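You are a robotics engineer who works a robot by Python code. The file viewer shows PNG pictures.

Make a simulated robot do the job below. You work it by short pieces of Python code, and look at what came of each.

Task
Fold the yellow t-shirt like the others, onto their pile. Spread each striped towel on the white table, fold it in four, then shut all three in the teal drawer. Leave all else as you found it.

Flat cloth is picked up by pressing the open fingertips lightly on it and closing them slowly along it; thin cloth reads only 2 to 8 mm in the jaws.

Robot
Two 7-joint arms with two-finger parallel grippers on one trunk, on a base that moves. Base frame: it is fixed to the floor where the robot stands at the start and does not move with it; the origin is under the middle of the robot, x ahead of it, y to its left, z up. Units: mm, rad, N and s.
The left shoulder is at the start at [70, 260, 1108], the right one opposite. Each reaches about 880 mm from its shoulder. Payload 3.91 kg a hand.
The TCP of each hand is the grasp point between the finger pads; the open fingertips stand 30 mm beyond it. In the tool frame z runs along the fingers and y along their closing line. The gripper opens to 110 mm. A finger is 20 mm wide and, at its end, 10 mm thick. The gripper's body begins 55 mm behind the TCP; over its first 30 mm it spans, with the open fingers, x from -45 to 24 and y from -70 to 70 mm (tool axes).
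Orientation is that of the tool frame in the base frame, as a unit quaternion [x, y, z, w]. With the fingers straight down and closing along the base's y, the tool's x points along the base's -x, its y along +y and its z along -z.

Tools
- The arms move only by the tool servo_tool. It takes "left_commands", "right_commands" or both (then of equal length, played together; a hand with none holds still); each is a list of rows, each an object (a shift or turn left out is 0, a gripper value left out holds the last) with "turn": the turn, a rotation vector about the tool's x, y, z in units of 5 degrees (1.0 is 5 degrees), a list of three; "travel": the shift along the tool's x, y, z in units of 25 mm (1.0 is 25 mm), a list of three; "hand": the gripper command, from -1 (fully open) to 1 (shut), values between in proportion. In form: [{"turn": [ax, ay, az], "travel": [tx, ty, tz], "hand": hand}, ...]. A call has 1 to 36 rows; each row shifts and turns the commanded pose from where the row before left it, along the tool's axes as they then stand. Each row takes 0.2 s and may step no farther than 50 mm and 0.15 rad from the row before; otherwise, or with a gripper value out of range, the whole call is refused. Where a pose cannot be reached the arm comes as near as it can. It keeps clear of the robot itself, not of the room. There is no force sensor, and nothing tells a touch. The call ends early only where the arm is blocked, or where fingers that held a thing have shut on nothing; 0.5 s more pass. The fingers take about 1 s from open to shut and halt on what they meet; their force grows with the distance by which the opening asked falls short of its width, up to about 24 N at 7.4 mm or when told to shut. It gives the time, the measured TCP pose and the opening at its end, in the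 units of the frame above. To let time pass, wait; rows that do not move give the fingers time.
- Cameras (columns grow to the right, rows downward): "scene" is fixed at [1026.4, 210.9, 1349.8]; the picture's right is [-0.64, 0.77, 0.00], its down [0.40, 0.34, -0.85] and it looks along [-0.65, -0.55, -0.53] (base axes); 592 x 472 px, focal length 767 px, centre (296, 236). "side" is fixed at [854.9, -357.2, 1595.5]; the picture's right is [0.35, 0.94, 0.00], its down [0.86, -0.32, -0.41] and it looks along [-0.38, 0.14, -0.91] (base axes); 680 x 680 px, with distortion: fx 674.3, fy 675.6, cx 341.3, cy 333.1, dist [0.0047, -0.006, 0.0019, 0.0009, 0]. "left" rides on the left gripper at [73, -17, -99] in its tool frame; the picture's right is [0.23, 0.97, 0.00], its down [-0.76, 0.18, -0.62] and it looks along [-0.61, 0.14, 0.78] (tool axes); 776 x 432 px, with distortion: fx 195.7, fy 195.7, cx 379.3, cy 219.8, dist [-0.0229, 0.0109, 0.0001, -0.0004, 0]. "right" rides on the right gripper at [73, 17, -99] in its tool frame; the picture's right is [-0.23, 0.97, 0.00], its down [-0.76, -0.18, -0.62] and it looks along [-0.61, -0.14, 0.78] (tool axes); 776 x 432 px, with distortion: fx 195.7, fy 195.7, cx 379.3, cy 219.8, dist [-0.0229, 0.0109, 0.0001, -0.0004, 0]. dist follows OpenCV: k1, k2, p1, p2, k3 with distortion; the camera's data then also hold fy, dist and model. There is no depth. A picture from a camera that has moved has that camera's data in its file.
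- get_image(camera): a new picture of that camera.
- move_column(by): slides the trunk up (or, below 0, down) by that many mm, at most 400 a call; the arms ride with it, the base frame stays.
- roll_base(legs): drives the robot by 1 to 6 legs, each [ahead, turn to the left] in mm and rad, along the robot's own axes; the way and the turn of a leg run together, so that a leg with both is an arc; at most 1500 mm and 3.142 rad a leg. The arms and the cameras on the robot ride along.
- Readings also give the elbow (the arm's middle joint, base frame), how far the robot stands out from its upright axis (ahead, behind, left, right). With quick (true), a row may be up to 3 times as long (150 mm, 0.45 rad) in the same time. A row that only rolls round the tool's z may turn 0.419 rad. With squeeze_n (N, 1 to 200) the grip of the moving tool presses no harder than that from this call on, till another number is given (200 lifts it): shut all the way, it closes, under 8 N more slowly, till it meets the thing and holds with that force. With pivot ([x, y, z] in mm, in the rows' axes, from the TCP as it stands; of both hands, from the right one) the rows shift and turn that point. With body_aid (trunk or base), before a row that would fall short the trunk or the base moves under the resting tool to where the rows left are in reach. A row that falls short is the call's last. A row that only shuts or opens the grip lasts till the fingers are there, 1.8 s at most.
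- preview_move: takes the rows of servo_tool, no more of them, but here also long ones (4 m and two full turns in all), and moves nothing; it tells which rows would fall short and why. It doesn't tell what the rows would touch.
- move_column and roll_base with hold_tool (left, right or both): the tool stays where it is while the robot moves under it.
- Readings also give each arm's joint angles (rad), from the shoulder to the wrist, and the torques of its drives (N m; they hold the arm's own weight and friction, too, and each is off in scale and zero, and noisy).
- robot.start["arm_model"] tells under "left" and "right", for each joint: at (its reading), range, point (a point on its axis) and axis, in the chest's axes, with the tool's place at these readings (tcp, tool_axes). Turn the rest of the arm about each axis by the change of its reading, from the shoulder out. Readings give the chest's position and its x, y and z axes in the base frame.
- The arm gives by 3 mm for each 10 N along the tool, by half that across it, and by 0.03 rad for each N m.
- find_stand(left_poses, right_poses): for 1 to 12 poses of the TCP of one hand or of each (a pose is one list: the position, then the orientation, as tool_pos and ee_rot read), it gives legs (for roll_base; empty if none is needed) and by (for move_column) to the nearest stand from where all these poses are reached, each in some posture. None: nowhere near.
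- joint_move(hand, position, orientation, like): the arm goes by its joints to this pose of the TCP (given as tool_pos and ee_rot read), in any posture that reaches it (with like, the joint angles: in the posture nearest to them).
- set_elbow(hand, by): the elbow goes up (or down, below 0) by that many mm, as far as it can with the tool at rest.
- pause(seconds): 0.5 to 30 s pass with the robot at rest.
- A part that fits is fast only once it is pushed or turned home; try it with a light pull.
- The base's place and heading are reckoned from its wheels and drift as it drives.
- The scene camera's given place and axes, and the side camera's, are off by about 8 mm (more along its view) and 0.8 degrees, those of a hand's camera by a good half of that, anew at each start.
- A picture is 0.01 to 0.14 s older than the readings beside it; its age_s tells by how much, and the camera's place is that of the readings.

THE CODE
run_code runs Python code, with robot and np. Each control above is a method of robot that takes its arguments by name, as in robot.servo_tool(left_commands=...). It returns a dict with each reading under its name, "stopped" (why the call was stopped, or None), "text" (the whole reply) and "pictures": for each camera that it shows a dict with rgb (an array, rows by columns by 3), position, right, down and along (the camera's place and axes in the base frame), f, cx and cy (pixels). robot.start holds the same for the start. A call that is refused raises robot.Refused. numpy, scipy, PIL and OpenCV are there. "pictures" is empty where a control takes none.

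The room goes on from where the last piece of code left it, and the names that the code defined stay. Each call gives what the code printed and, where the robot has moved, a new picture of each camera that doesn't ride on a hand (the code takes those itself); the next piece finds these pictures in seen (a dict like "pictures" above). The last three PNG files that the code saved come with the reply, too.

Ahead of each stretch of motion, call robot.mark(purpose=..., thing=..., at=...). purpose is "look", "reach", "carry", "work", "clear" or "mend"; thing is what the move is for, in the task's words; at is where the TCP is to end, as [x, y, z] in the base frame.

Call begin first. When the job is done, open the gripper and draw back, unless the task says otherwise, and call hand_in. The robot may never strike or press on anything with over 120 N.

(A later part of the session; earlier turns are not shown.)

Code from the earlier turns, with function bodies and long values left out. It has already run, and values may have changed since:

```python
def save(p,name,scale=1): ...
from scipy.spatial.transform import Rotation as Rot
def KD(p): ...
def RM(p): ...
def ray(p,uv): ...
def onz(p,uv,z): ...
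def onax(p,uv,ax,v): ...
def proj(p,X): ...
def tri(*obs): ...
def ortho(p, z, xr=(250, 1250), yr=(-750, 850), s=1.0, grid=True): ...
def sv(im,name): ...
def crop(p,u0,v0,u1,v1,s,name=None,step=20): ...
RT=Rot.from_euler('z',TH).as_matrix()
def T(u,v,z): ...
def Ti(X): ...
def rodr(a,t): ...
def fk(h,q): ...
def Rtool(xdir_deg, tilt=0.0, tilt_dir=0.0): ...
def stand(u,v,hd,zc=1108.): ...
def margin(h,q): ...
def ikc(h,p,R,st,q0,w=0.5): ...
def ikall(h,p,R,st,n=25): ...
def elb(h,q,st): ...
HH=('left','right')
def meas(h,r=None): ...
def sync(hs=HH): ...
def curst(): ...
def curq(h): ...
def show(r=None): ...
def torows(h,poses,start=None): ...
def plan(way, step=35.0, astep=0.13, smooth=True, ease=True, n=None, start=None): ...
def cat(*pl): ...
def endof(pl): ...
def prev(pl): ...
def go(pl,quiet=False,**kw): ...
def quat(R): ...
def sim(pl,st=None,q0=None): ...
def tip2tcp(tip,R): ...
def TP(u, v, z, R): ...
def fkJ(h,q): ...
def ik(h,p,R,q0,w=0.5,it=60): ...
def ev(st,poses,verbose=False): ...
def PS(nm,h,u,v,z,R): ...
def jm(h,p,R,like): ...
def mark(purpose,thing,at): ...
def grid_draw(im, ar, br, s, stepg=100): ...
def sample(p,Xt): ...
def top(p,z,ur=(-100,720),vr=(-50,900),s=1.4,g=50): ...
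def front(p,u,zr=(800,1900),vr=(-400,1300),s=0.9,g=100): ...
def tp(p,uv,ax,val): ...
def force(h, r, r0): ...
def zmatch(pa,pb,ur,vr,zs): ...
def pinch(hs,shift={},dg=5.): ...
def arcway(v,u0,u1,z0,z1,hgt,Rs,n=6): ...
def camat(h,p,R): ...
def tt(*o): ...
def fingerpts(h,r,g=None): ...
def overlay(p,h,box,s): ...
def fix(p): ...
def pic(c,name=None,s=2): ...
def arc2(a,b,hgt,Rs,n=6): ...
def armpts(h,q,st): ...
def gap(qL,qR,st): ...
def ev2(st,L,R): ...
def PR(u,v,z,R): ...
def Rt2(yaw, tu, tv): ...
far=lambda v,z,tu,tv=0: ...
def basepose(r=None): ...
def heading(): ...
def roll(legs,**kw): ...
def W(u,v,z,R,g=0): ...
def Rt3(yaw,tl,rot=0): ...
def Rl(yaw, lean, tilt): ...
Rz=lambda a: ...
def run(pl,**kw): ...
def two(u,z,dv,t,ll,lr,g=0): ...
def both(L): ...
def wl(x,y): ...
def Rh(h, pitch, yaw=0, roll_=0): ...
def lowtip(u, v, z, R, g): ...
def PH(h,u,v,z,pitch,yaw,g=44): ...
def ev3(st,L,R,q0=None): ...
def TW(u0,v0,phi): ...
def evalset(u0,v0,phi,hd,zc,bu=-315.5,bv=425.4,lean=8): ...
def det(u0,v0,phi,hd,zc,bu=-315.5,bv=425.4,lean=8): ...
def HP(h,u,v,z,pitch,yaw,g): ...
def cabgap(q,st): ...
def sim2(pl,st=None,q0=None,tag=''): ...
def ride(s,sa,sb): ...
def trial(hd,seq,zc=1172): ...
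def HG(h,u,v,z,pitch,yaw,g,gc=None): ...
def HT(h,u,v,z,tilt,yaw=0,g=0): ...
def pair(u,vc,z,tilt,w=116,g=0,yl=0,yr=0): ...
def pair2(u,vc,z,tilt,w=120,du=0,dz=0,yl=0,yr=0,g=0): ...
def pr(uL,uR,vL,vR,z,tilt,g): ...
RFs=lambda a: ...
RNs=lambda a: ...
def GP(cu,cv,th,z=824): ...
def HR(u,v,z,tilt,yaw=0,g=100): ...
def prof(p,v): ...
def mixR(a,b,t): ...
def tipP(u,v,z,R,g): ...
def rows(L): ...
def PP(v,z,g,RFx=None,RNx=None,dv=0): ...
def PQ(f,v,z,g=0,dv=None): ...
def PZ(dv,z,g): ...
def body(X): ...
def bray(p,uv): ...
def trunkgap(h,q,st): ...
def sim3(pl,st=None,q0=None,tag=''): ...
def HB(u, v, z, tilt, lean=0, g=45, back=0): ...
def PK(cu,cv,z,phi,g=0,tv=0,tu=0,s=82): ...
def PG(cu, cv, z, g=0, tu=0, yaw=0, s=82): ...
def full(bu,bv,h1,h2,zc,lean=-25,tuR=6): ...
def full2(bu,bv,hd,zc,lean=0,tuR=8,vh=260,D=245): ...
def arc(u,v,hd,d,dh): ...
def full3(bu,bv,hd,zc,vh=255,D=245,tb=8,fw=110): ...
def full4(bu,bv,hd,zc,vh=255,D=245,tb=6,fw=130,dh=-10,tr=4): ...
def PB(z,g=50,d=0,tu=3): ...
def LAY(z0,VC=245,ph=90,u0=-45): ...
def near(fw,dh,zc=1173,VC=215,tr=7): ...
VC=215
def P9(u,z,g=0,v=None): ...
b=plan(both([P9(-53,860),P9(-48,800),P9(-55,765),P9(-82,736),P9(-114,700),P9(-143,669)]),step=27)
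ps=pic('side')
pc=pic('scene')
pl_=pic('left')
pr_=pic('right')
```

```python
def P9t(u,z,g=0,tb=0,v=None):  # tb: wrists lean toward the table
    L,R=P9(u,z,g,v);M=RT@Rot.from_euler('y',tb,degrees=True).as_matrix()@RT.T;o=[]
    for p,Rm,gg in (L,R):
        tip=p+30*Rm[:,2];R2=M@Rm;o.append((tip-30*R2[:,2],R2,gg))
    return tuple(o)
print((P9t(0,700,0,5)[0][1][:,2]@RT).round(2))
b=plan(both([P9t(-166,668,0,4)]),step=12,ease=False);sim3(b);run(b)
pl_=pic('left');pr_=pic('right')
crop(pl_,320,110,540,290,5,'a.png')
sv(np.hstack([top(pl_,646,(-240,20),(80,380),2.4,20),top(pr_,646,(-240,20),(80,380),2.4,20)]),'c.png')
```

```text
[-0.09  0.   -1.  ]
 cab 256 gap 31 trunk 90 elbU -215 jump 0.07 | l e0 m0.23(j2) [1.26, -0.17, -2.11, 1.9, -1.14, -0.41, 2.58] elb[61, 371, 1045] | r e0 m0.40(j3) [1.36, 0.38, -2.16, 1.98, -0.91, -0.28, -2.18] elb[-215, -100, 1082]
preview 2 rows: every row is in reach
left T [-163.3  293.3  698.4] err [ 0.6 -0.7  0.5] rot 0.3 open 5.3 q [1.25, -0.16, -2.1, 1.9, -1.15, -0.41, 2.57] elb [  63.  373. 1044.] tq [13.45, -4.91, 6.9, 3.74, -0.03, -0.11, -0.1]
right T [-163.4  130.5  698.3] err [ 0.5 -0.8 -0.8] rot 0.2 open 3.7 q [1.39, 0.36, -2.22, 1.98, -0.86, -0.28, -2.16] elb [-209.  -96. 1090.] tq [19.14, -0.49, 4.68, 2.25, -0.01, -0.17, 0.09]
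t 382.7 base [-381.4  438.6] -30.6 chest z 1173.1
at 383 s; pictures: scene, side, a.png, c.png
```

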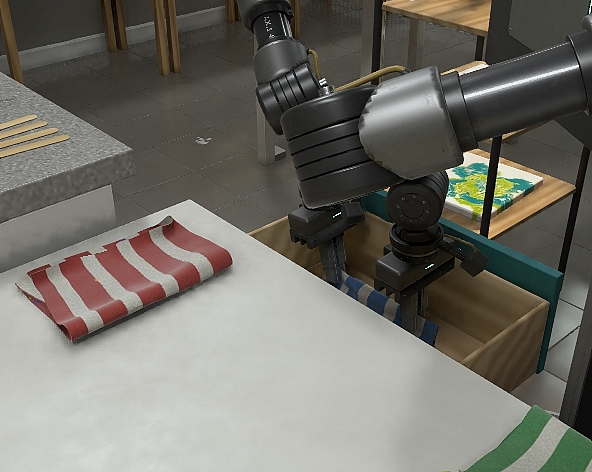

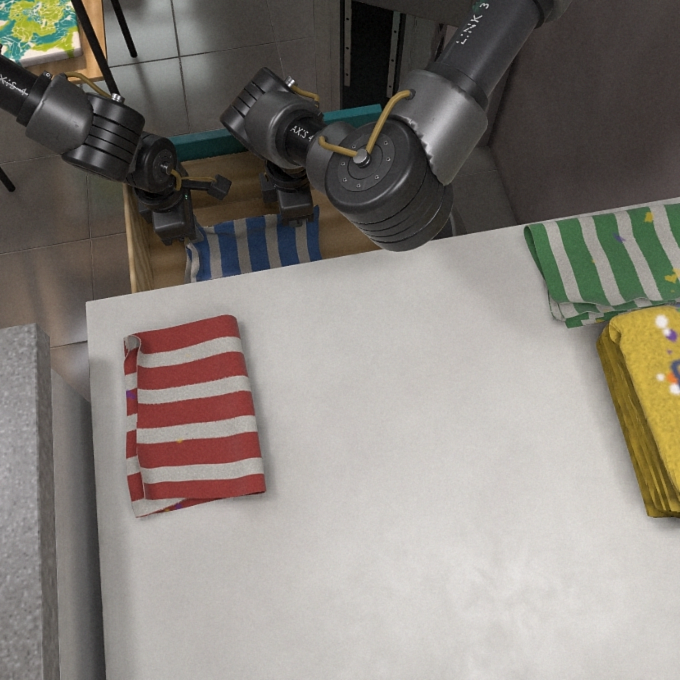

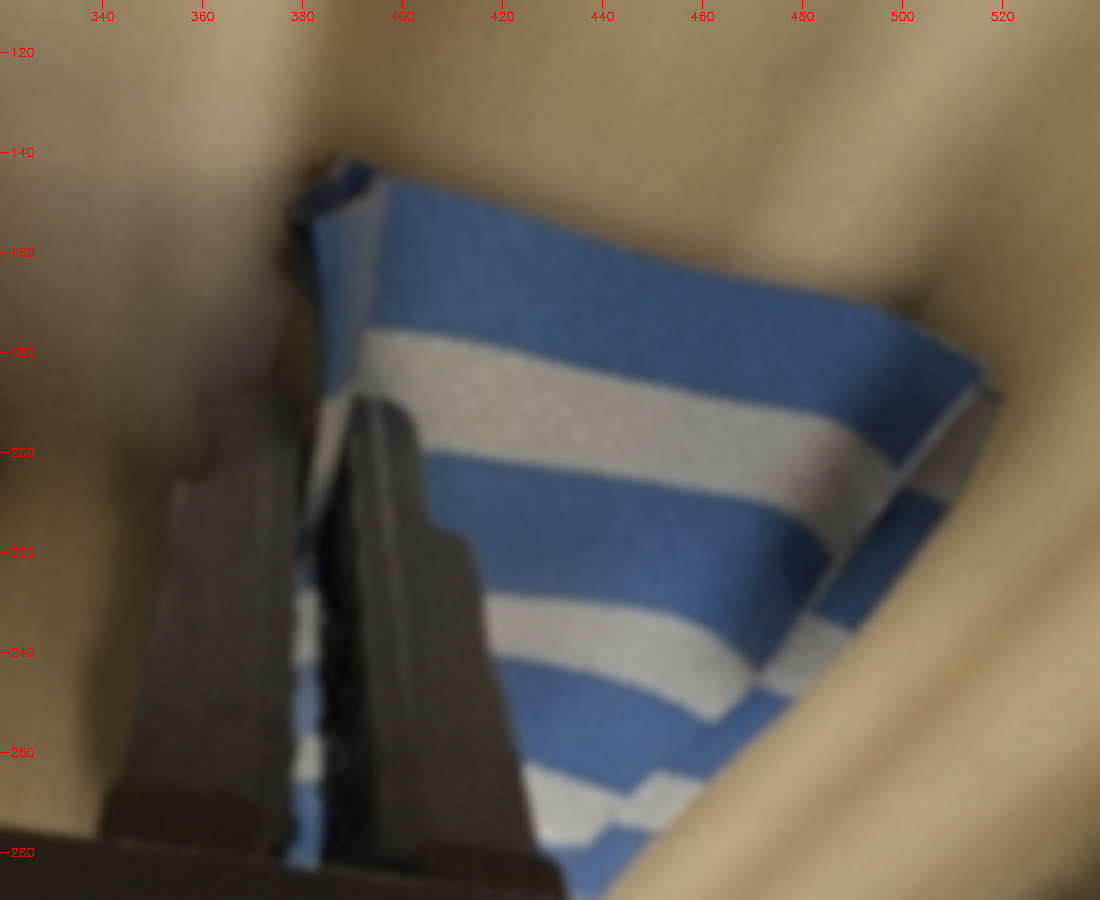

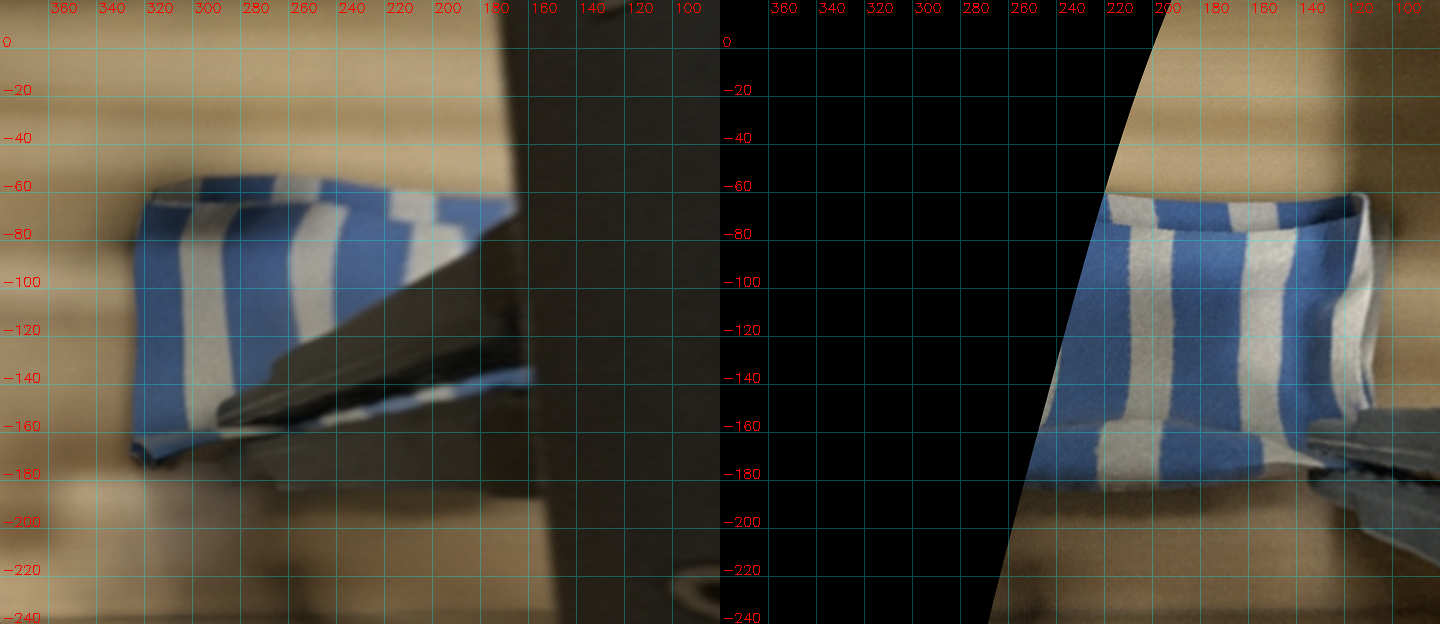

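```python
mark('clear','blue striped towel',P9(-140,800)[0][0])
p2=both([P9t(-170,668,14,5),P9t(-177,667,32,8),P9t(-181,667,46,10),P9t(-183,668,46,11),P9t(-184,678,46,11)])
p3=plan(both([P9t(-180,720,48,7),P9t(-140,790,50,0)]),start=endof(p2),step=30)
sim3(cat(p2,p3));run(cat(p2,p3))
ps=pic('side');pl_=pic('left');pr_=pic('right')
crop(ps,90,120,450,330,3.2,'a.png')
sv(np.vstack([crop(pl_,270,90,540,290,3.6),crop(pr_,270,40,540,240,3.6)]),'b.png')
sv(np.hstack([top(pl_,650,(-240,20),(80,380),2.4,20),top(pr_,650,(-240,20),(80,380),2.4,20)]),'c.png')
```

```text
cab 255 gap 31 trunk 71 elbU -215 jump 0.11 | l e0 m0.12(j7) [1.62, -0.21, -2.0, 2.18, -1.18, -0.2, 2.88] elb[68, 347, 1179] | r e0 m0.30(j4) [1.62, 0.41, -2.03, 2.22, -1.04, -0.17, -1.96] elb[-214, -113, 1176]
preview 11 rows: every row is in reach
left T [-139.1  293.3  819.7] err [ 0.9 -0.7 -0.3] rot 0.3 open 49.2 q [1.58, -0.19, -1.96, 2.17, -1.23, -0.21, 2.86] elb [  73.  352. 1167.] tq [15.26, -1.77, 7.52, 1.24, -0.13, 0.01, -0.11]
right T [-138.7  130.5  820.3] err [ 1.3 -0.8 -0.9] rot 0.3 open 48.5 q [1.61, 0.41, -2.03, 2.21, -1.04, -0.17, -1.96] elb [-213. -113. 1175.] tq [19.13, -0.49, 5.85, 0.66, 0.29, -0.02, 0.11]
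t 385.4 base [-381.4  438.6] -30.6 chest z 1174.4
at 385 s; pictures: scene, side, a.png, b.png, c.png
```

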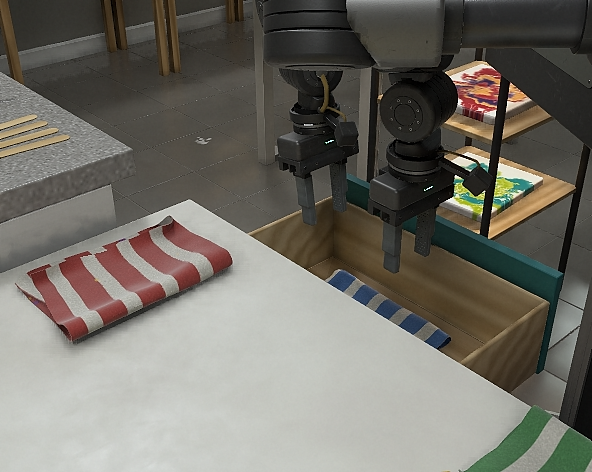

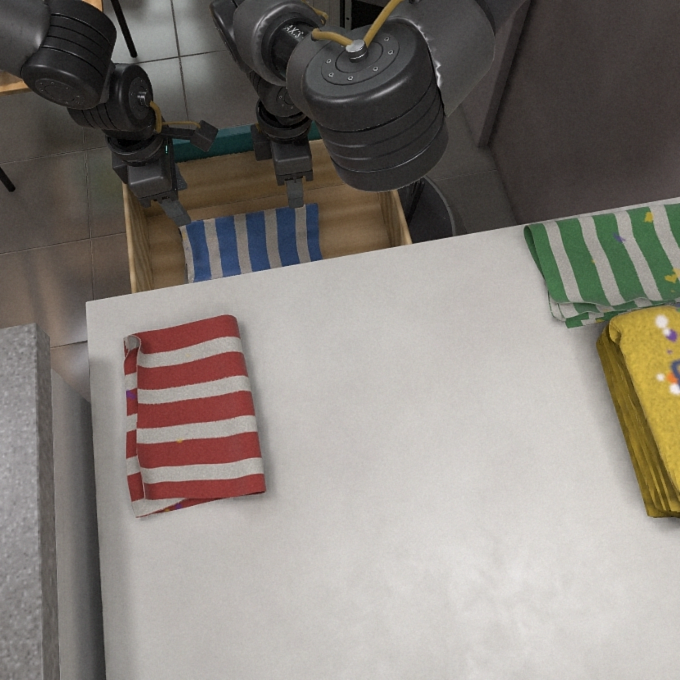

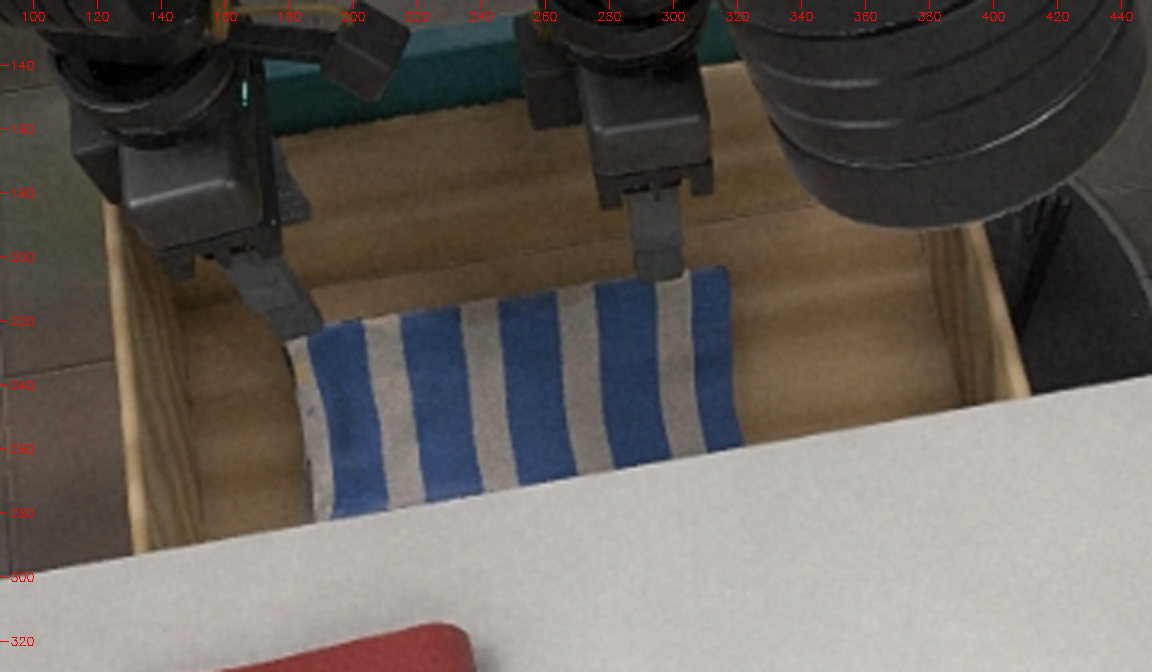

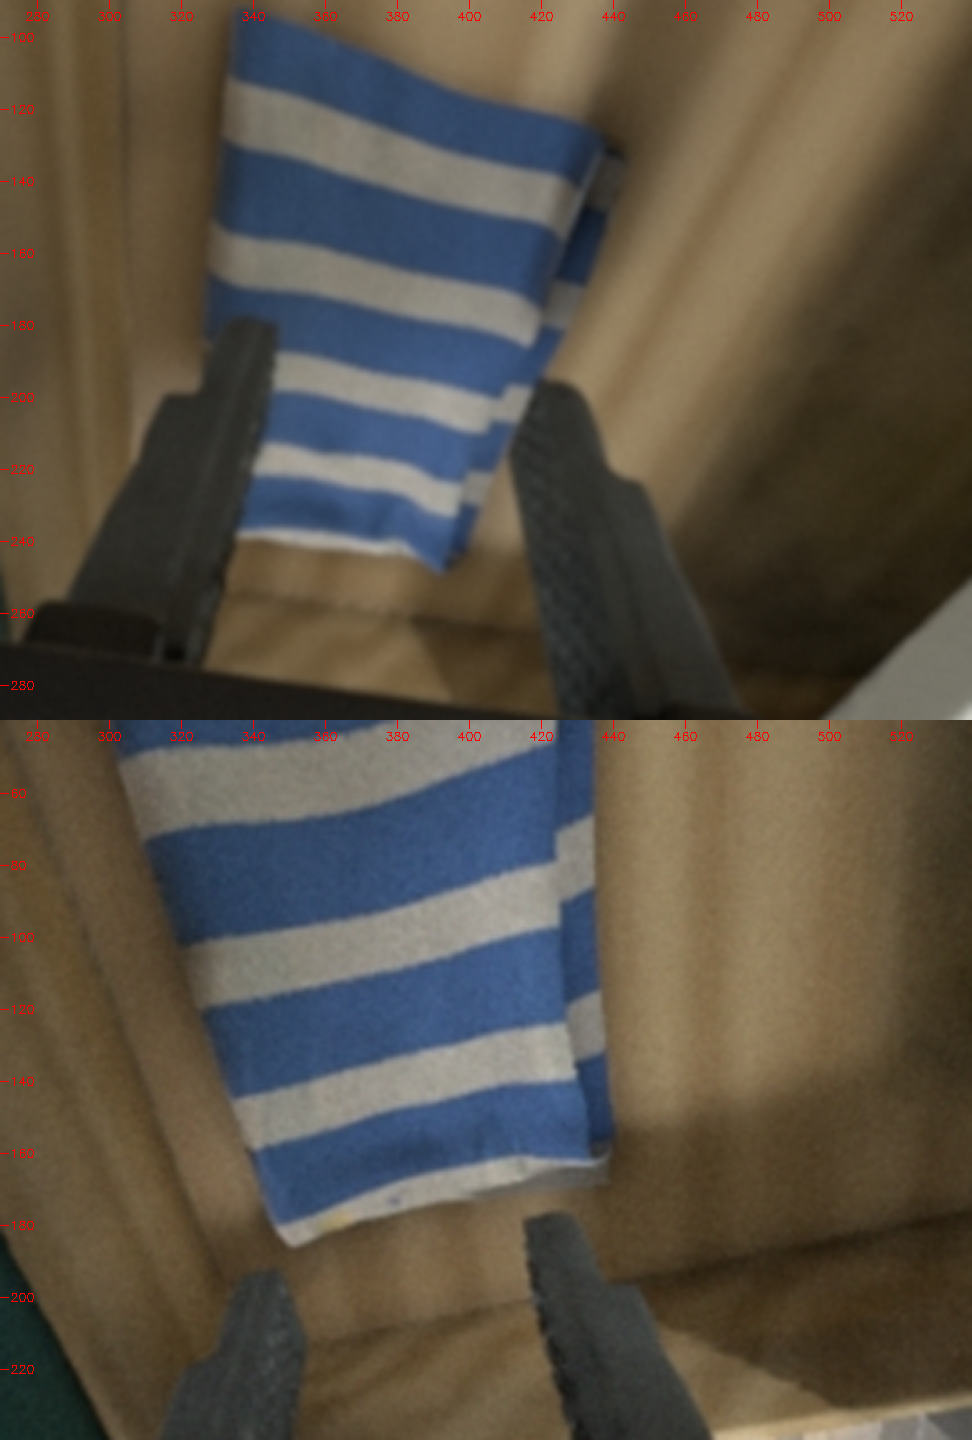

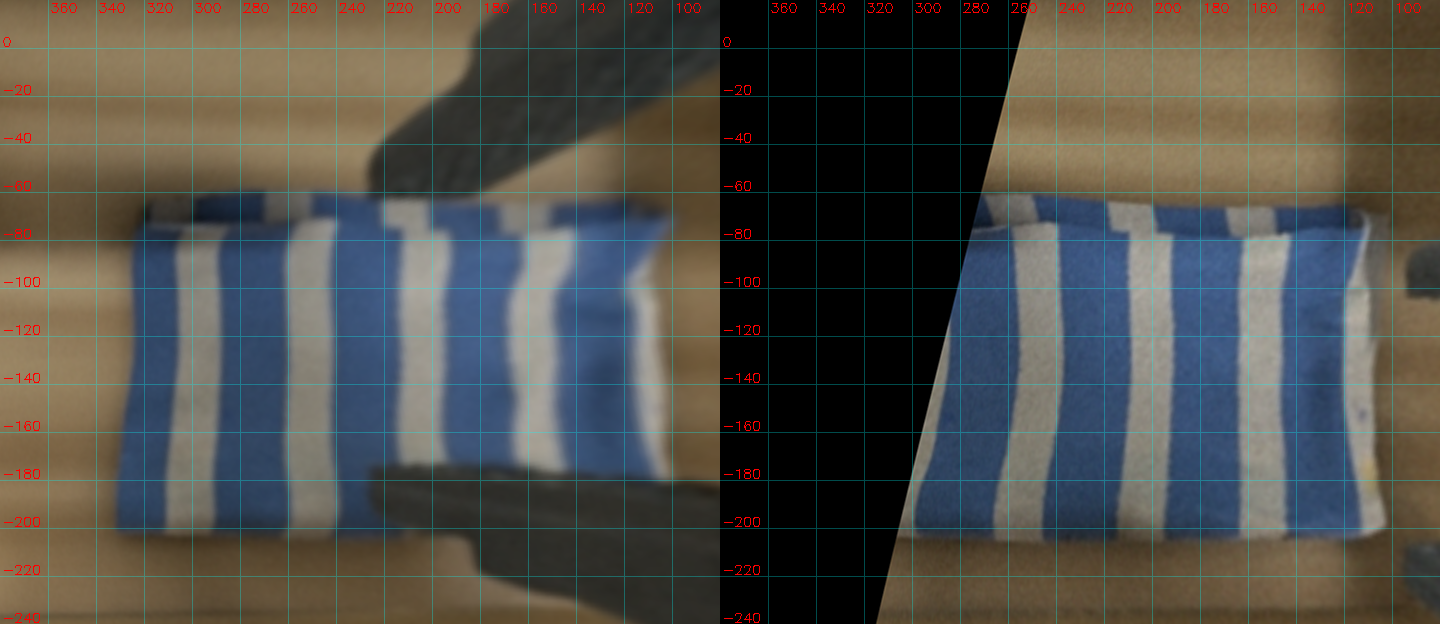

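```python
cR=(164,174.5);trR=6
def PRd(z,g=50,d=0): return PK(cR[0],cR[1]-d,z,0,g,tu=trR,s=79)
a=plan(both([PK(-90,210,860,82,50,s=79),PK(40,195,895,45,50,tu=2,s=79),PK(150,176,885,5,50,tu=trR,s=79),PRd(868)]))
q=sim3(a,tag='to red')
b=plan(both([PRd(823),PRd(823,0,22),PK(156,150,870,2,tu=trR,s=79),PK(120,155,945,14,tu=3,s=79),PK(40,185,965,50,s=79),P9(-54,950)]),start=endof(a));sim3(b,None,q,'up')
assert prev(cat(a,b))
mark('reach','red striped towel: folded edge',PRd(823)[0][0])
run(a)
pl_=pic('left');pr_=pic('right')
sv(np.hstack([top(pl_,832,(20,330),(30,240),3,20),top(pr_,832,(20,330),(30,240),3,20)]),'b.png')
sv(np.vstack([np.asarray(pl_['rgb']),np.asarray(pr_['rgb'])]).astype(np.uint8),'c.png')
```

```text
to red cab 255 gap 28 trunk 89 elbU -215 jump 0.25 | l e0 m0.16(j7) [1.75, -0.09, -2.24, 0.87, -1.13, 0.46, -0.0] elb[99, 384, 1221] | r e0 m0.29(j4) [1.78, 0.03, -1.95, 1.67, -1.06, -0.07, -0.47] elb[-127, 2, 1240]
up cab 255 gap 28 trunk 98 elbU -219 jump 0.23 | l e0 m0.18(j2) [2.08, 0.06, -1.88, 2.24, -1.04, 0.24, 2.7] elb[95, 448, 1352] | r e0 m0.40(j5) [2.05, 0.31, -2.02, 2.04, -0.96, 0.34, -1.94] elb[-215, -67, 1333]
preview 34 rows: every row is in reach
preview 15 rows: every row is in reach
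left T [240.5 172.9 898.5] err [ 0.6 -1.6 -0.4] rot 0.3 open 49.2 q [1.75, -0.1, -2.26, 0.86, -1.11, 0.48, 0.01] elb [  98.  382. 1221.] tq [23.41, -0.36, 4.32, -4.44, -0.11, -0.35, -0.14]
right T [ 78.3 173.4 898.6] err [ 1.1 -1.1 -1. ] rot 0.3 open 48.5 q [1.72, 0.05, -1.86, 1.65, -1.16, -0.1, -0.52] elb [-128.   -5. 1220.] tq [22.35, 1.2, 6.93, -0.95, 0.38, -0.47, 0.06]
t 388.8 base [-381.4  438.6] -30.6 chest z 1173.1
at 389 s; pictures: scene, side, b.png, c.png
```

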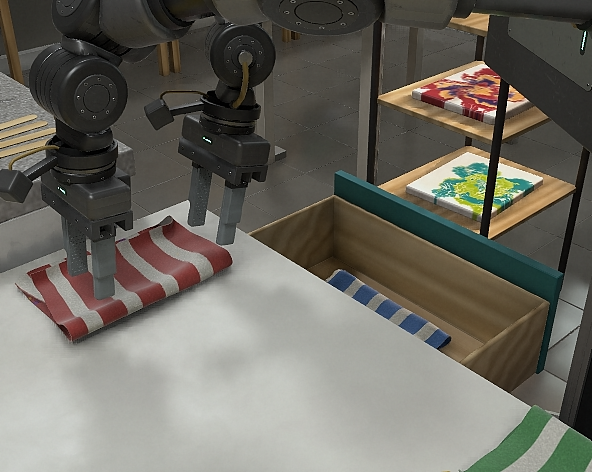

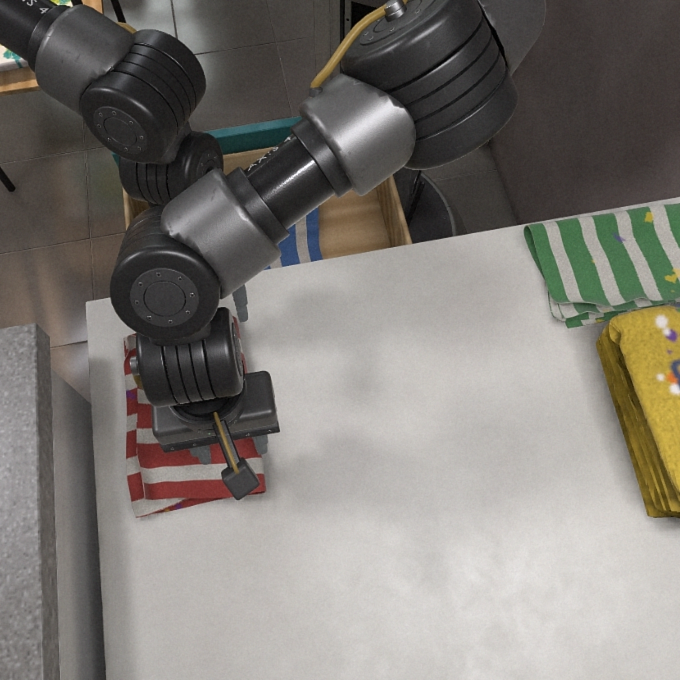

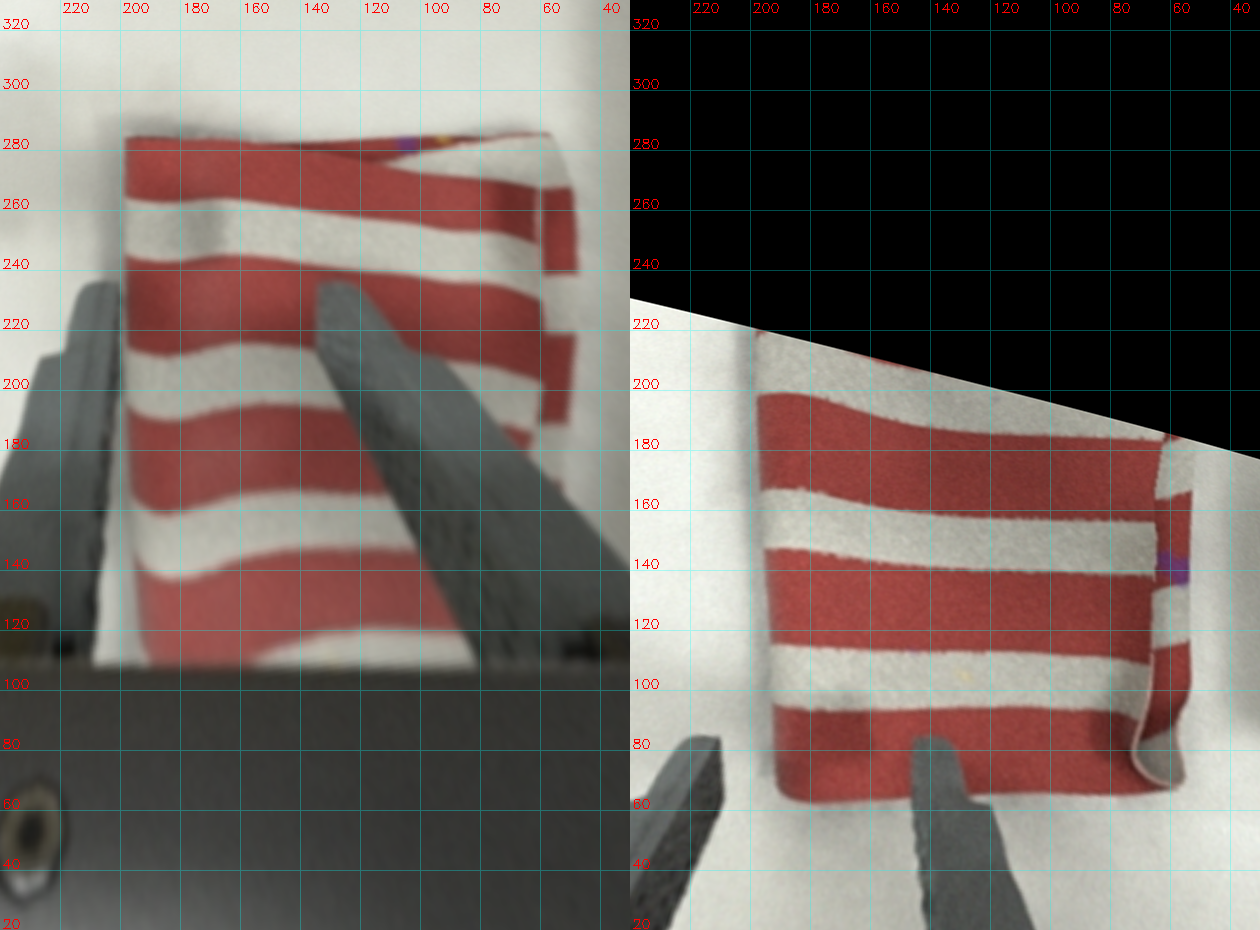

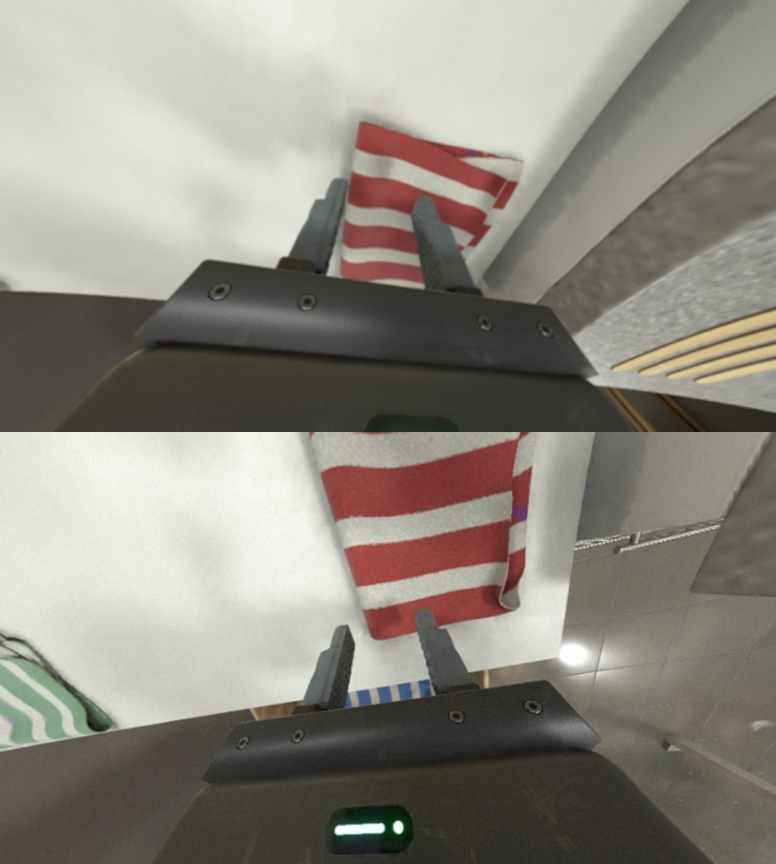

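```python
cR=(167,177.3);phR=2
def PRd(z,g=50,d=0): return PK(cR[0]+d*np.sin(np.radians(phR)),cR[1]-d,z,phR,g,tu=trR,s=79)
dn=plan(both([PRd(848),PRd(822.5)]),step=14)
run(dn)
pl_=pic('left');pr_=pic('right')
sv(np.vstack([crop(pl_,280,110,500,270,4),crop(pr_,280,110,500,270,4)]),'c.png')
crop(pic('scene'),0,160,300,390,3.6,'b.png')
```

```text
preview 5 rows: every row is in reach
left T [243.1 179.7 854. ] err [ 0.3 -0.2  0.6] rot 0.3 open 49.2 q [1.65, -0.09, -2.21, 0.8, -1.12, 0.39, -0.02] elb [ 103.  383. 1184.] tq [22.83, -1.33, 3.96, -2.14, -0.21, -0.17, -0.02]
right T [ 81.1 173.7 854.4] err [ 0.8 -0.5  0.3] rot 0.3 open 48.5 q [1.64, 0.04, -1.9, 1.59, -1.09, -0.16, -0.6] elb [-123.   -2. 1188.] tq [21.05, -0.08, 5.28, -0.45, 0.16, -0.09, 0.24]
t 390.3 base [-381.4  438.6] -30.6 chest z 1173.6
at 390 s; pictures: scene, side, c.png, b.png
```

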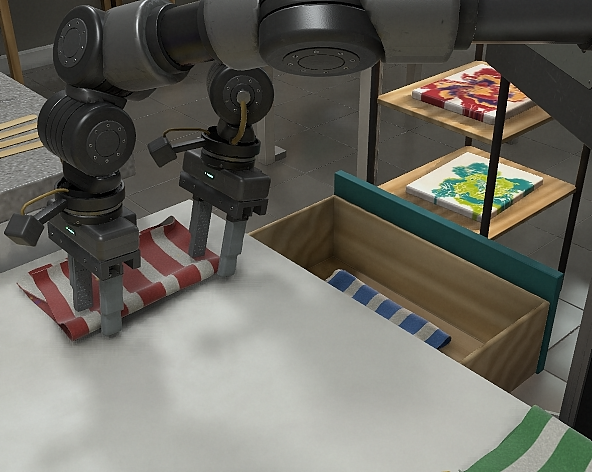

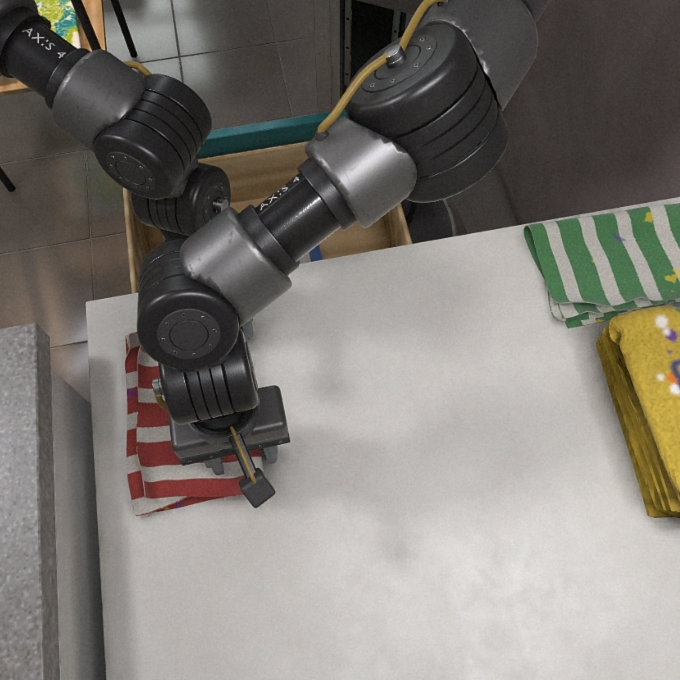

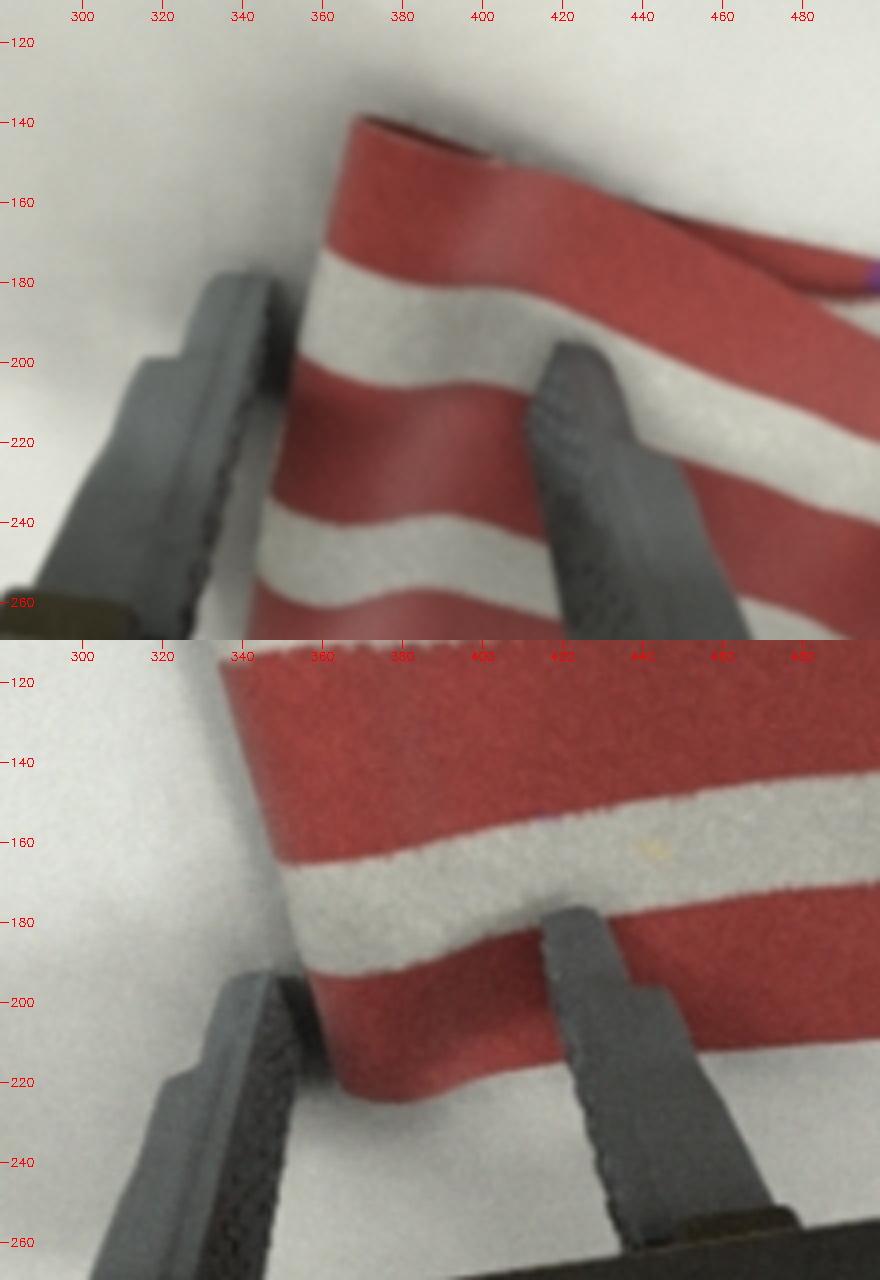

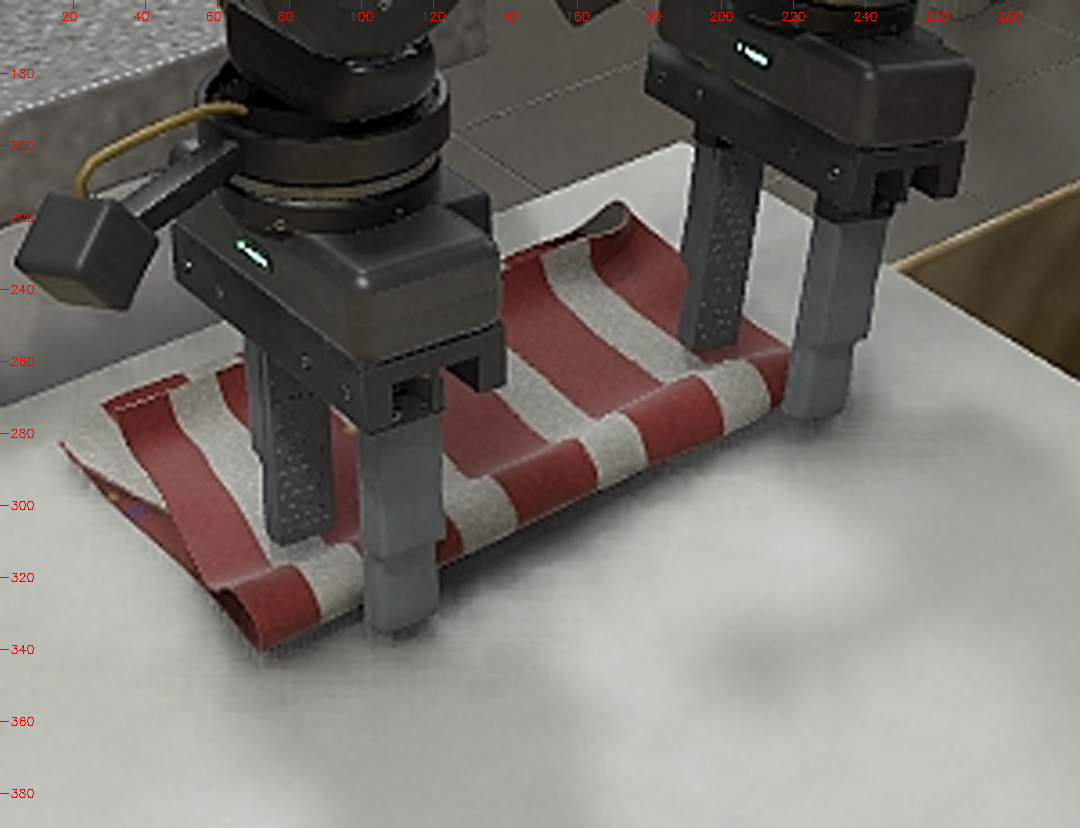

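```python
sh=(0.8,-23,-0.5)
pl=pinch(HH,{'left':sh,'right':sh},dg=5)
pl={h:[(p+np.array([0,0,-1.5]),R,g) for p,R,g in v] for h,v in pl.items()}
go(pl)
mark('carry','red striped towel: into the teal drawer',P9(-160,690)[0][0])
run(plan(both([PK(163,152,858,2,0,tu=trR,s=79)]),step=14))
pl_=pic('left');pr_=pic('right')
sv(np.vstack([crop(pl_,280,110,500,270,4),crop(pr_,280,110,500,270,4)]),'c.png')
crop(pic('scene'),0,160,300,390,3.6,'b.png')
```

```text
left T [242.4 159.  854.5] err [-1.1 -0.3  3.1] rot 0.1 open 6.7 q [1.61, -0.2, -2.3, 0.6, -1.12, 0.52, -0.06] elb [  76.  354. 1169.] tq [21.43, -1.3, 2.82, -3.08, 0.26, -0.53, -0.05]
right T [ 82.  154.7 854.5] err [1.  1.1 2.4] rot 0.2 open 7.6 q [1.64, 0.08, -1.91, 1.59, -1.08, -0.15, -0.65] elb [-131.  -16. 1188.] tq [19.98, 0.86, 4.18, -0.86, -0.57, -0.01, 0.0]
t 392.6 base [-381.4  438.6] -30.6 chest z 1173.6
preview 4 rows: every row is in reach
left T [239.1 153.6 888.7] err [ 0.3 -1.1 -0.2] rot 0.1 open 6.0 q [1.68, -0.19, -2.27, 0.65, -1.17, 0.52, -0.06] elb [  76.  355. 1194.] tq [24.8, -1.04, 2.61, -3.77, -0.13, -0.29, -0.18]
right T [ 77.1 147.9 889.4] err [ 0.8 -1.  -0.2] rot 0.2 open 3.9 q [1.7, 0.11, -1.87, 1.64, -1.13, -0.11, -0.62] elb [-138.  -24. 1213.] tq [23.25, 0.66, 7.36, -0.38, 0.22, -0.33, 0.19]
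t 393.8 base [-381.4  438.6] -30.6 chest z 1173.5
at 394 s; pictures: scene, side, c.png, b.png
```

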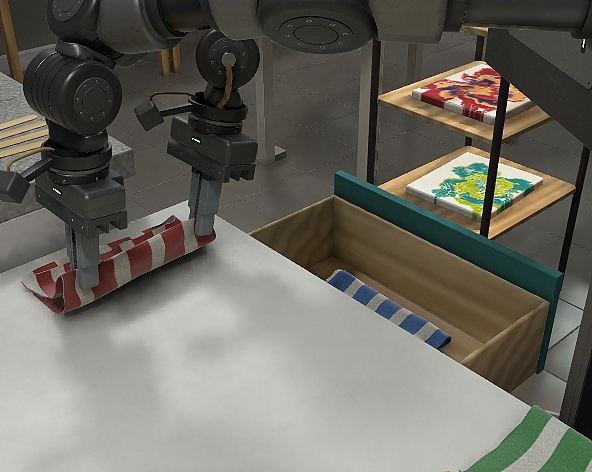

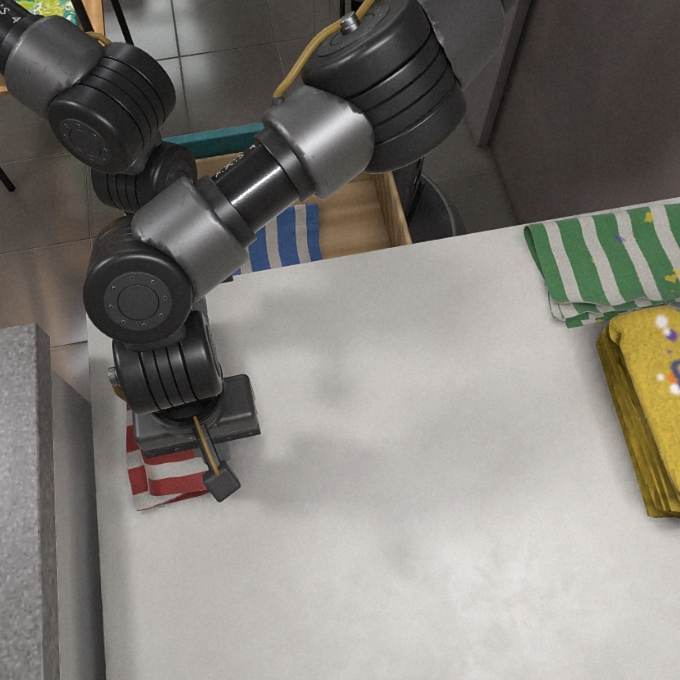

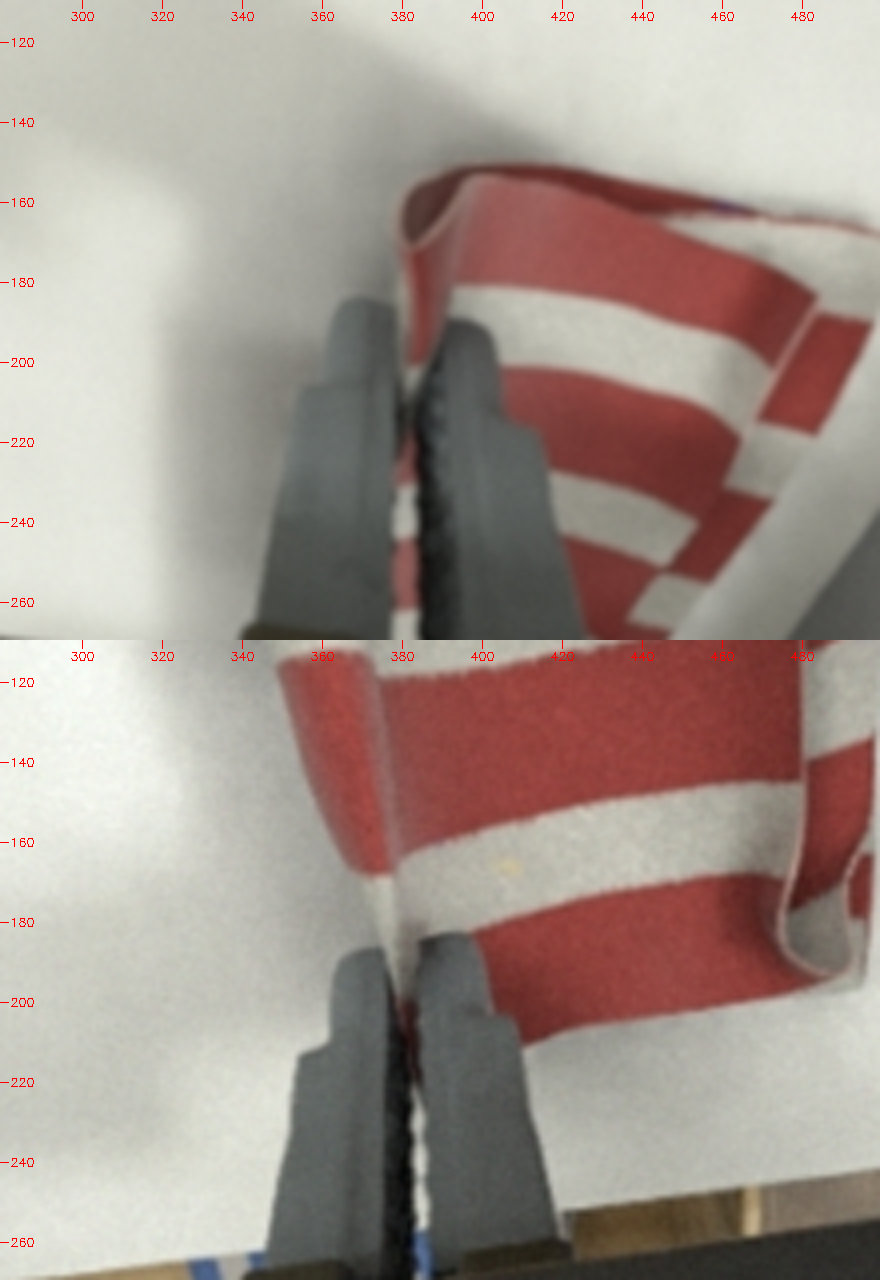

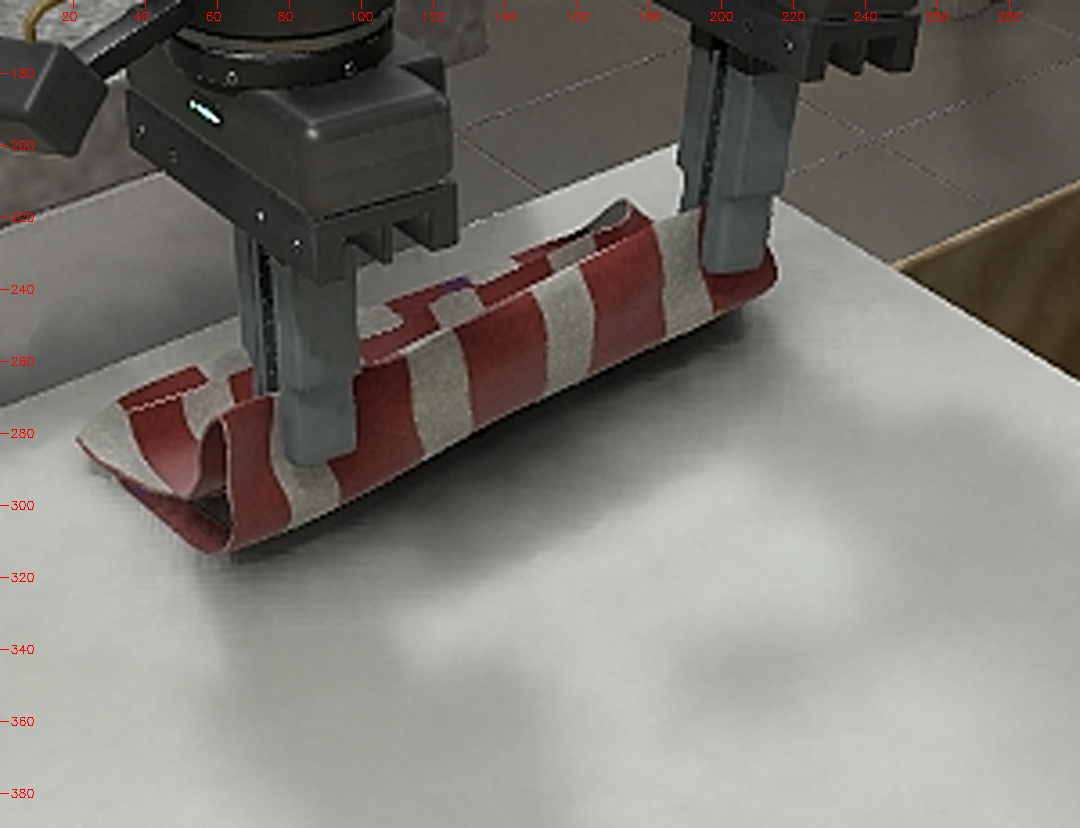

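```python
a=plan(both([PK(152,146,898,3,tu=trR,s=79),PK(122,150,952,13,tu=3,s=79),PK(40,185,965,50,s=79),P9(-54,948)]),step=30,astep=0.12)
sim3(a,tag='carry');run(a)
ps=pic('side');pc=pic('scene');pl_=pic('left');pr_=pic('right')
crop(ps,90,60,450,330,3.2,'a.png');crop(pc,200,60,570,400,3,'b.png')
sv(np.vstack([crop(pl_,300,80,500,240,4),crop(pr_,300,80,500,240,4)]),'c.png')
```

```text
carry cab 255 gap 27 trunk 99 elbU -219 jump 0.22 | l e0 m0.21(j2) [2.08, 0.06, -1.88, 2.24, -1.04, 0.23, 2.7] elb[95, 448, 1350] | r e0 m0.40(j5) [2.06, 0.31, -2.03, 2.04, -0.95, 0.34, -1.94] elb[-215, -66, 1334]
preview 16 rows: every row is in reach
left T [-53.6 292.8 978.5] err [ 0.4 -1.2  0.5] rot 0.2 open 4.6 q [1.98, 0.08, -1.76, 2.23, -1.2, 0.23, 2.69] elb [ 112.  447. 1320.] tq [15.4, 0.7, 7.16, -1.4, 0.05, -0.02, -0.14]
right T [-53.3 130.5 978.5] err [ 0.7 -0.8 -0.7] rot 0.1 open 3.9 q [1.94, 0.35, -1.85, 2.03, -1.13, 0.31, -1.97] elb [-212.  -83. 1297.] tq [20.46, 0.53, 7.4, -2.04, 0.39, -0.25, 0.03]
t 397.5 base [-381.4  438.6] -30.6 chest z 1173.8
at 398 s; pictures: scene, side, a.png, b.png, c.png
```

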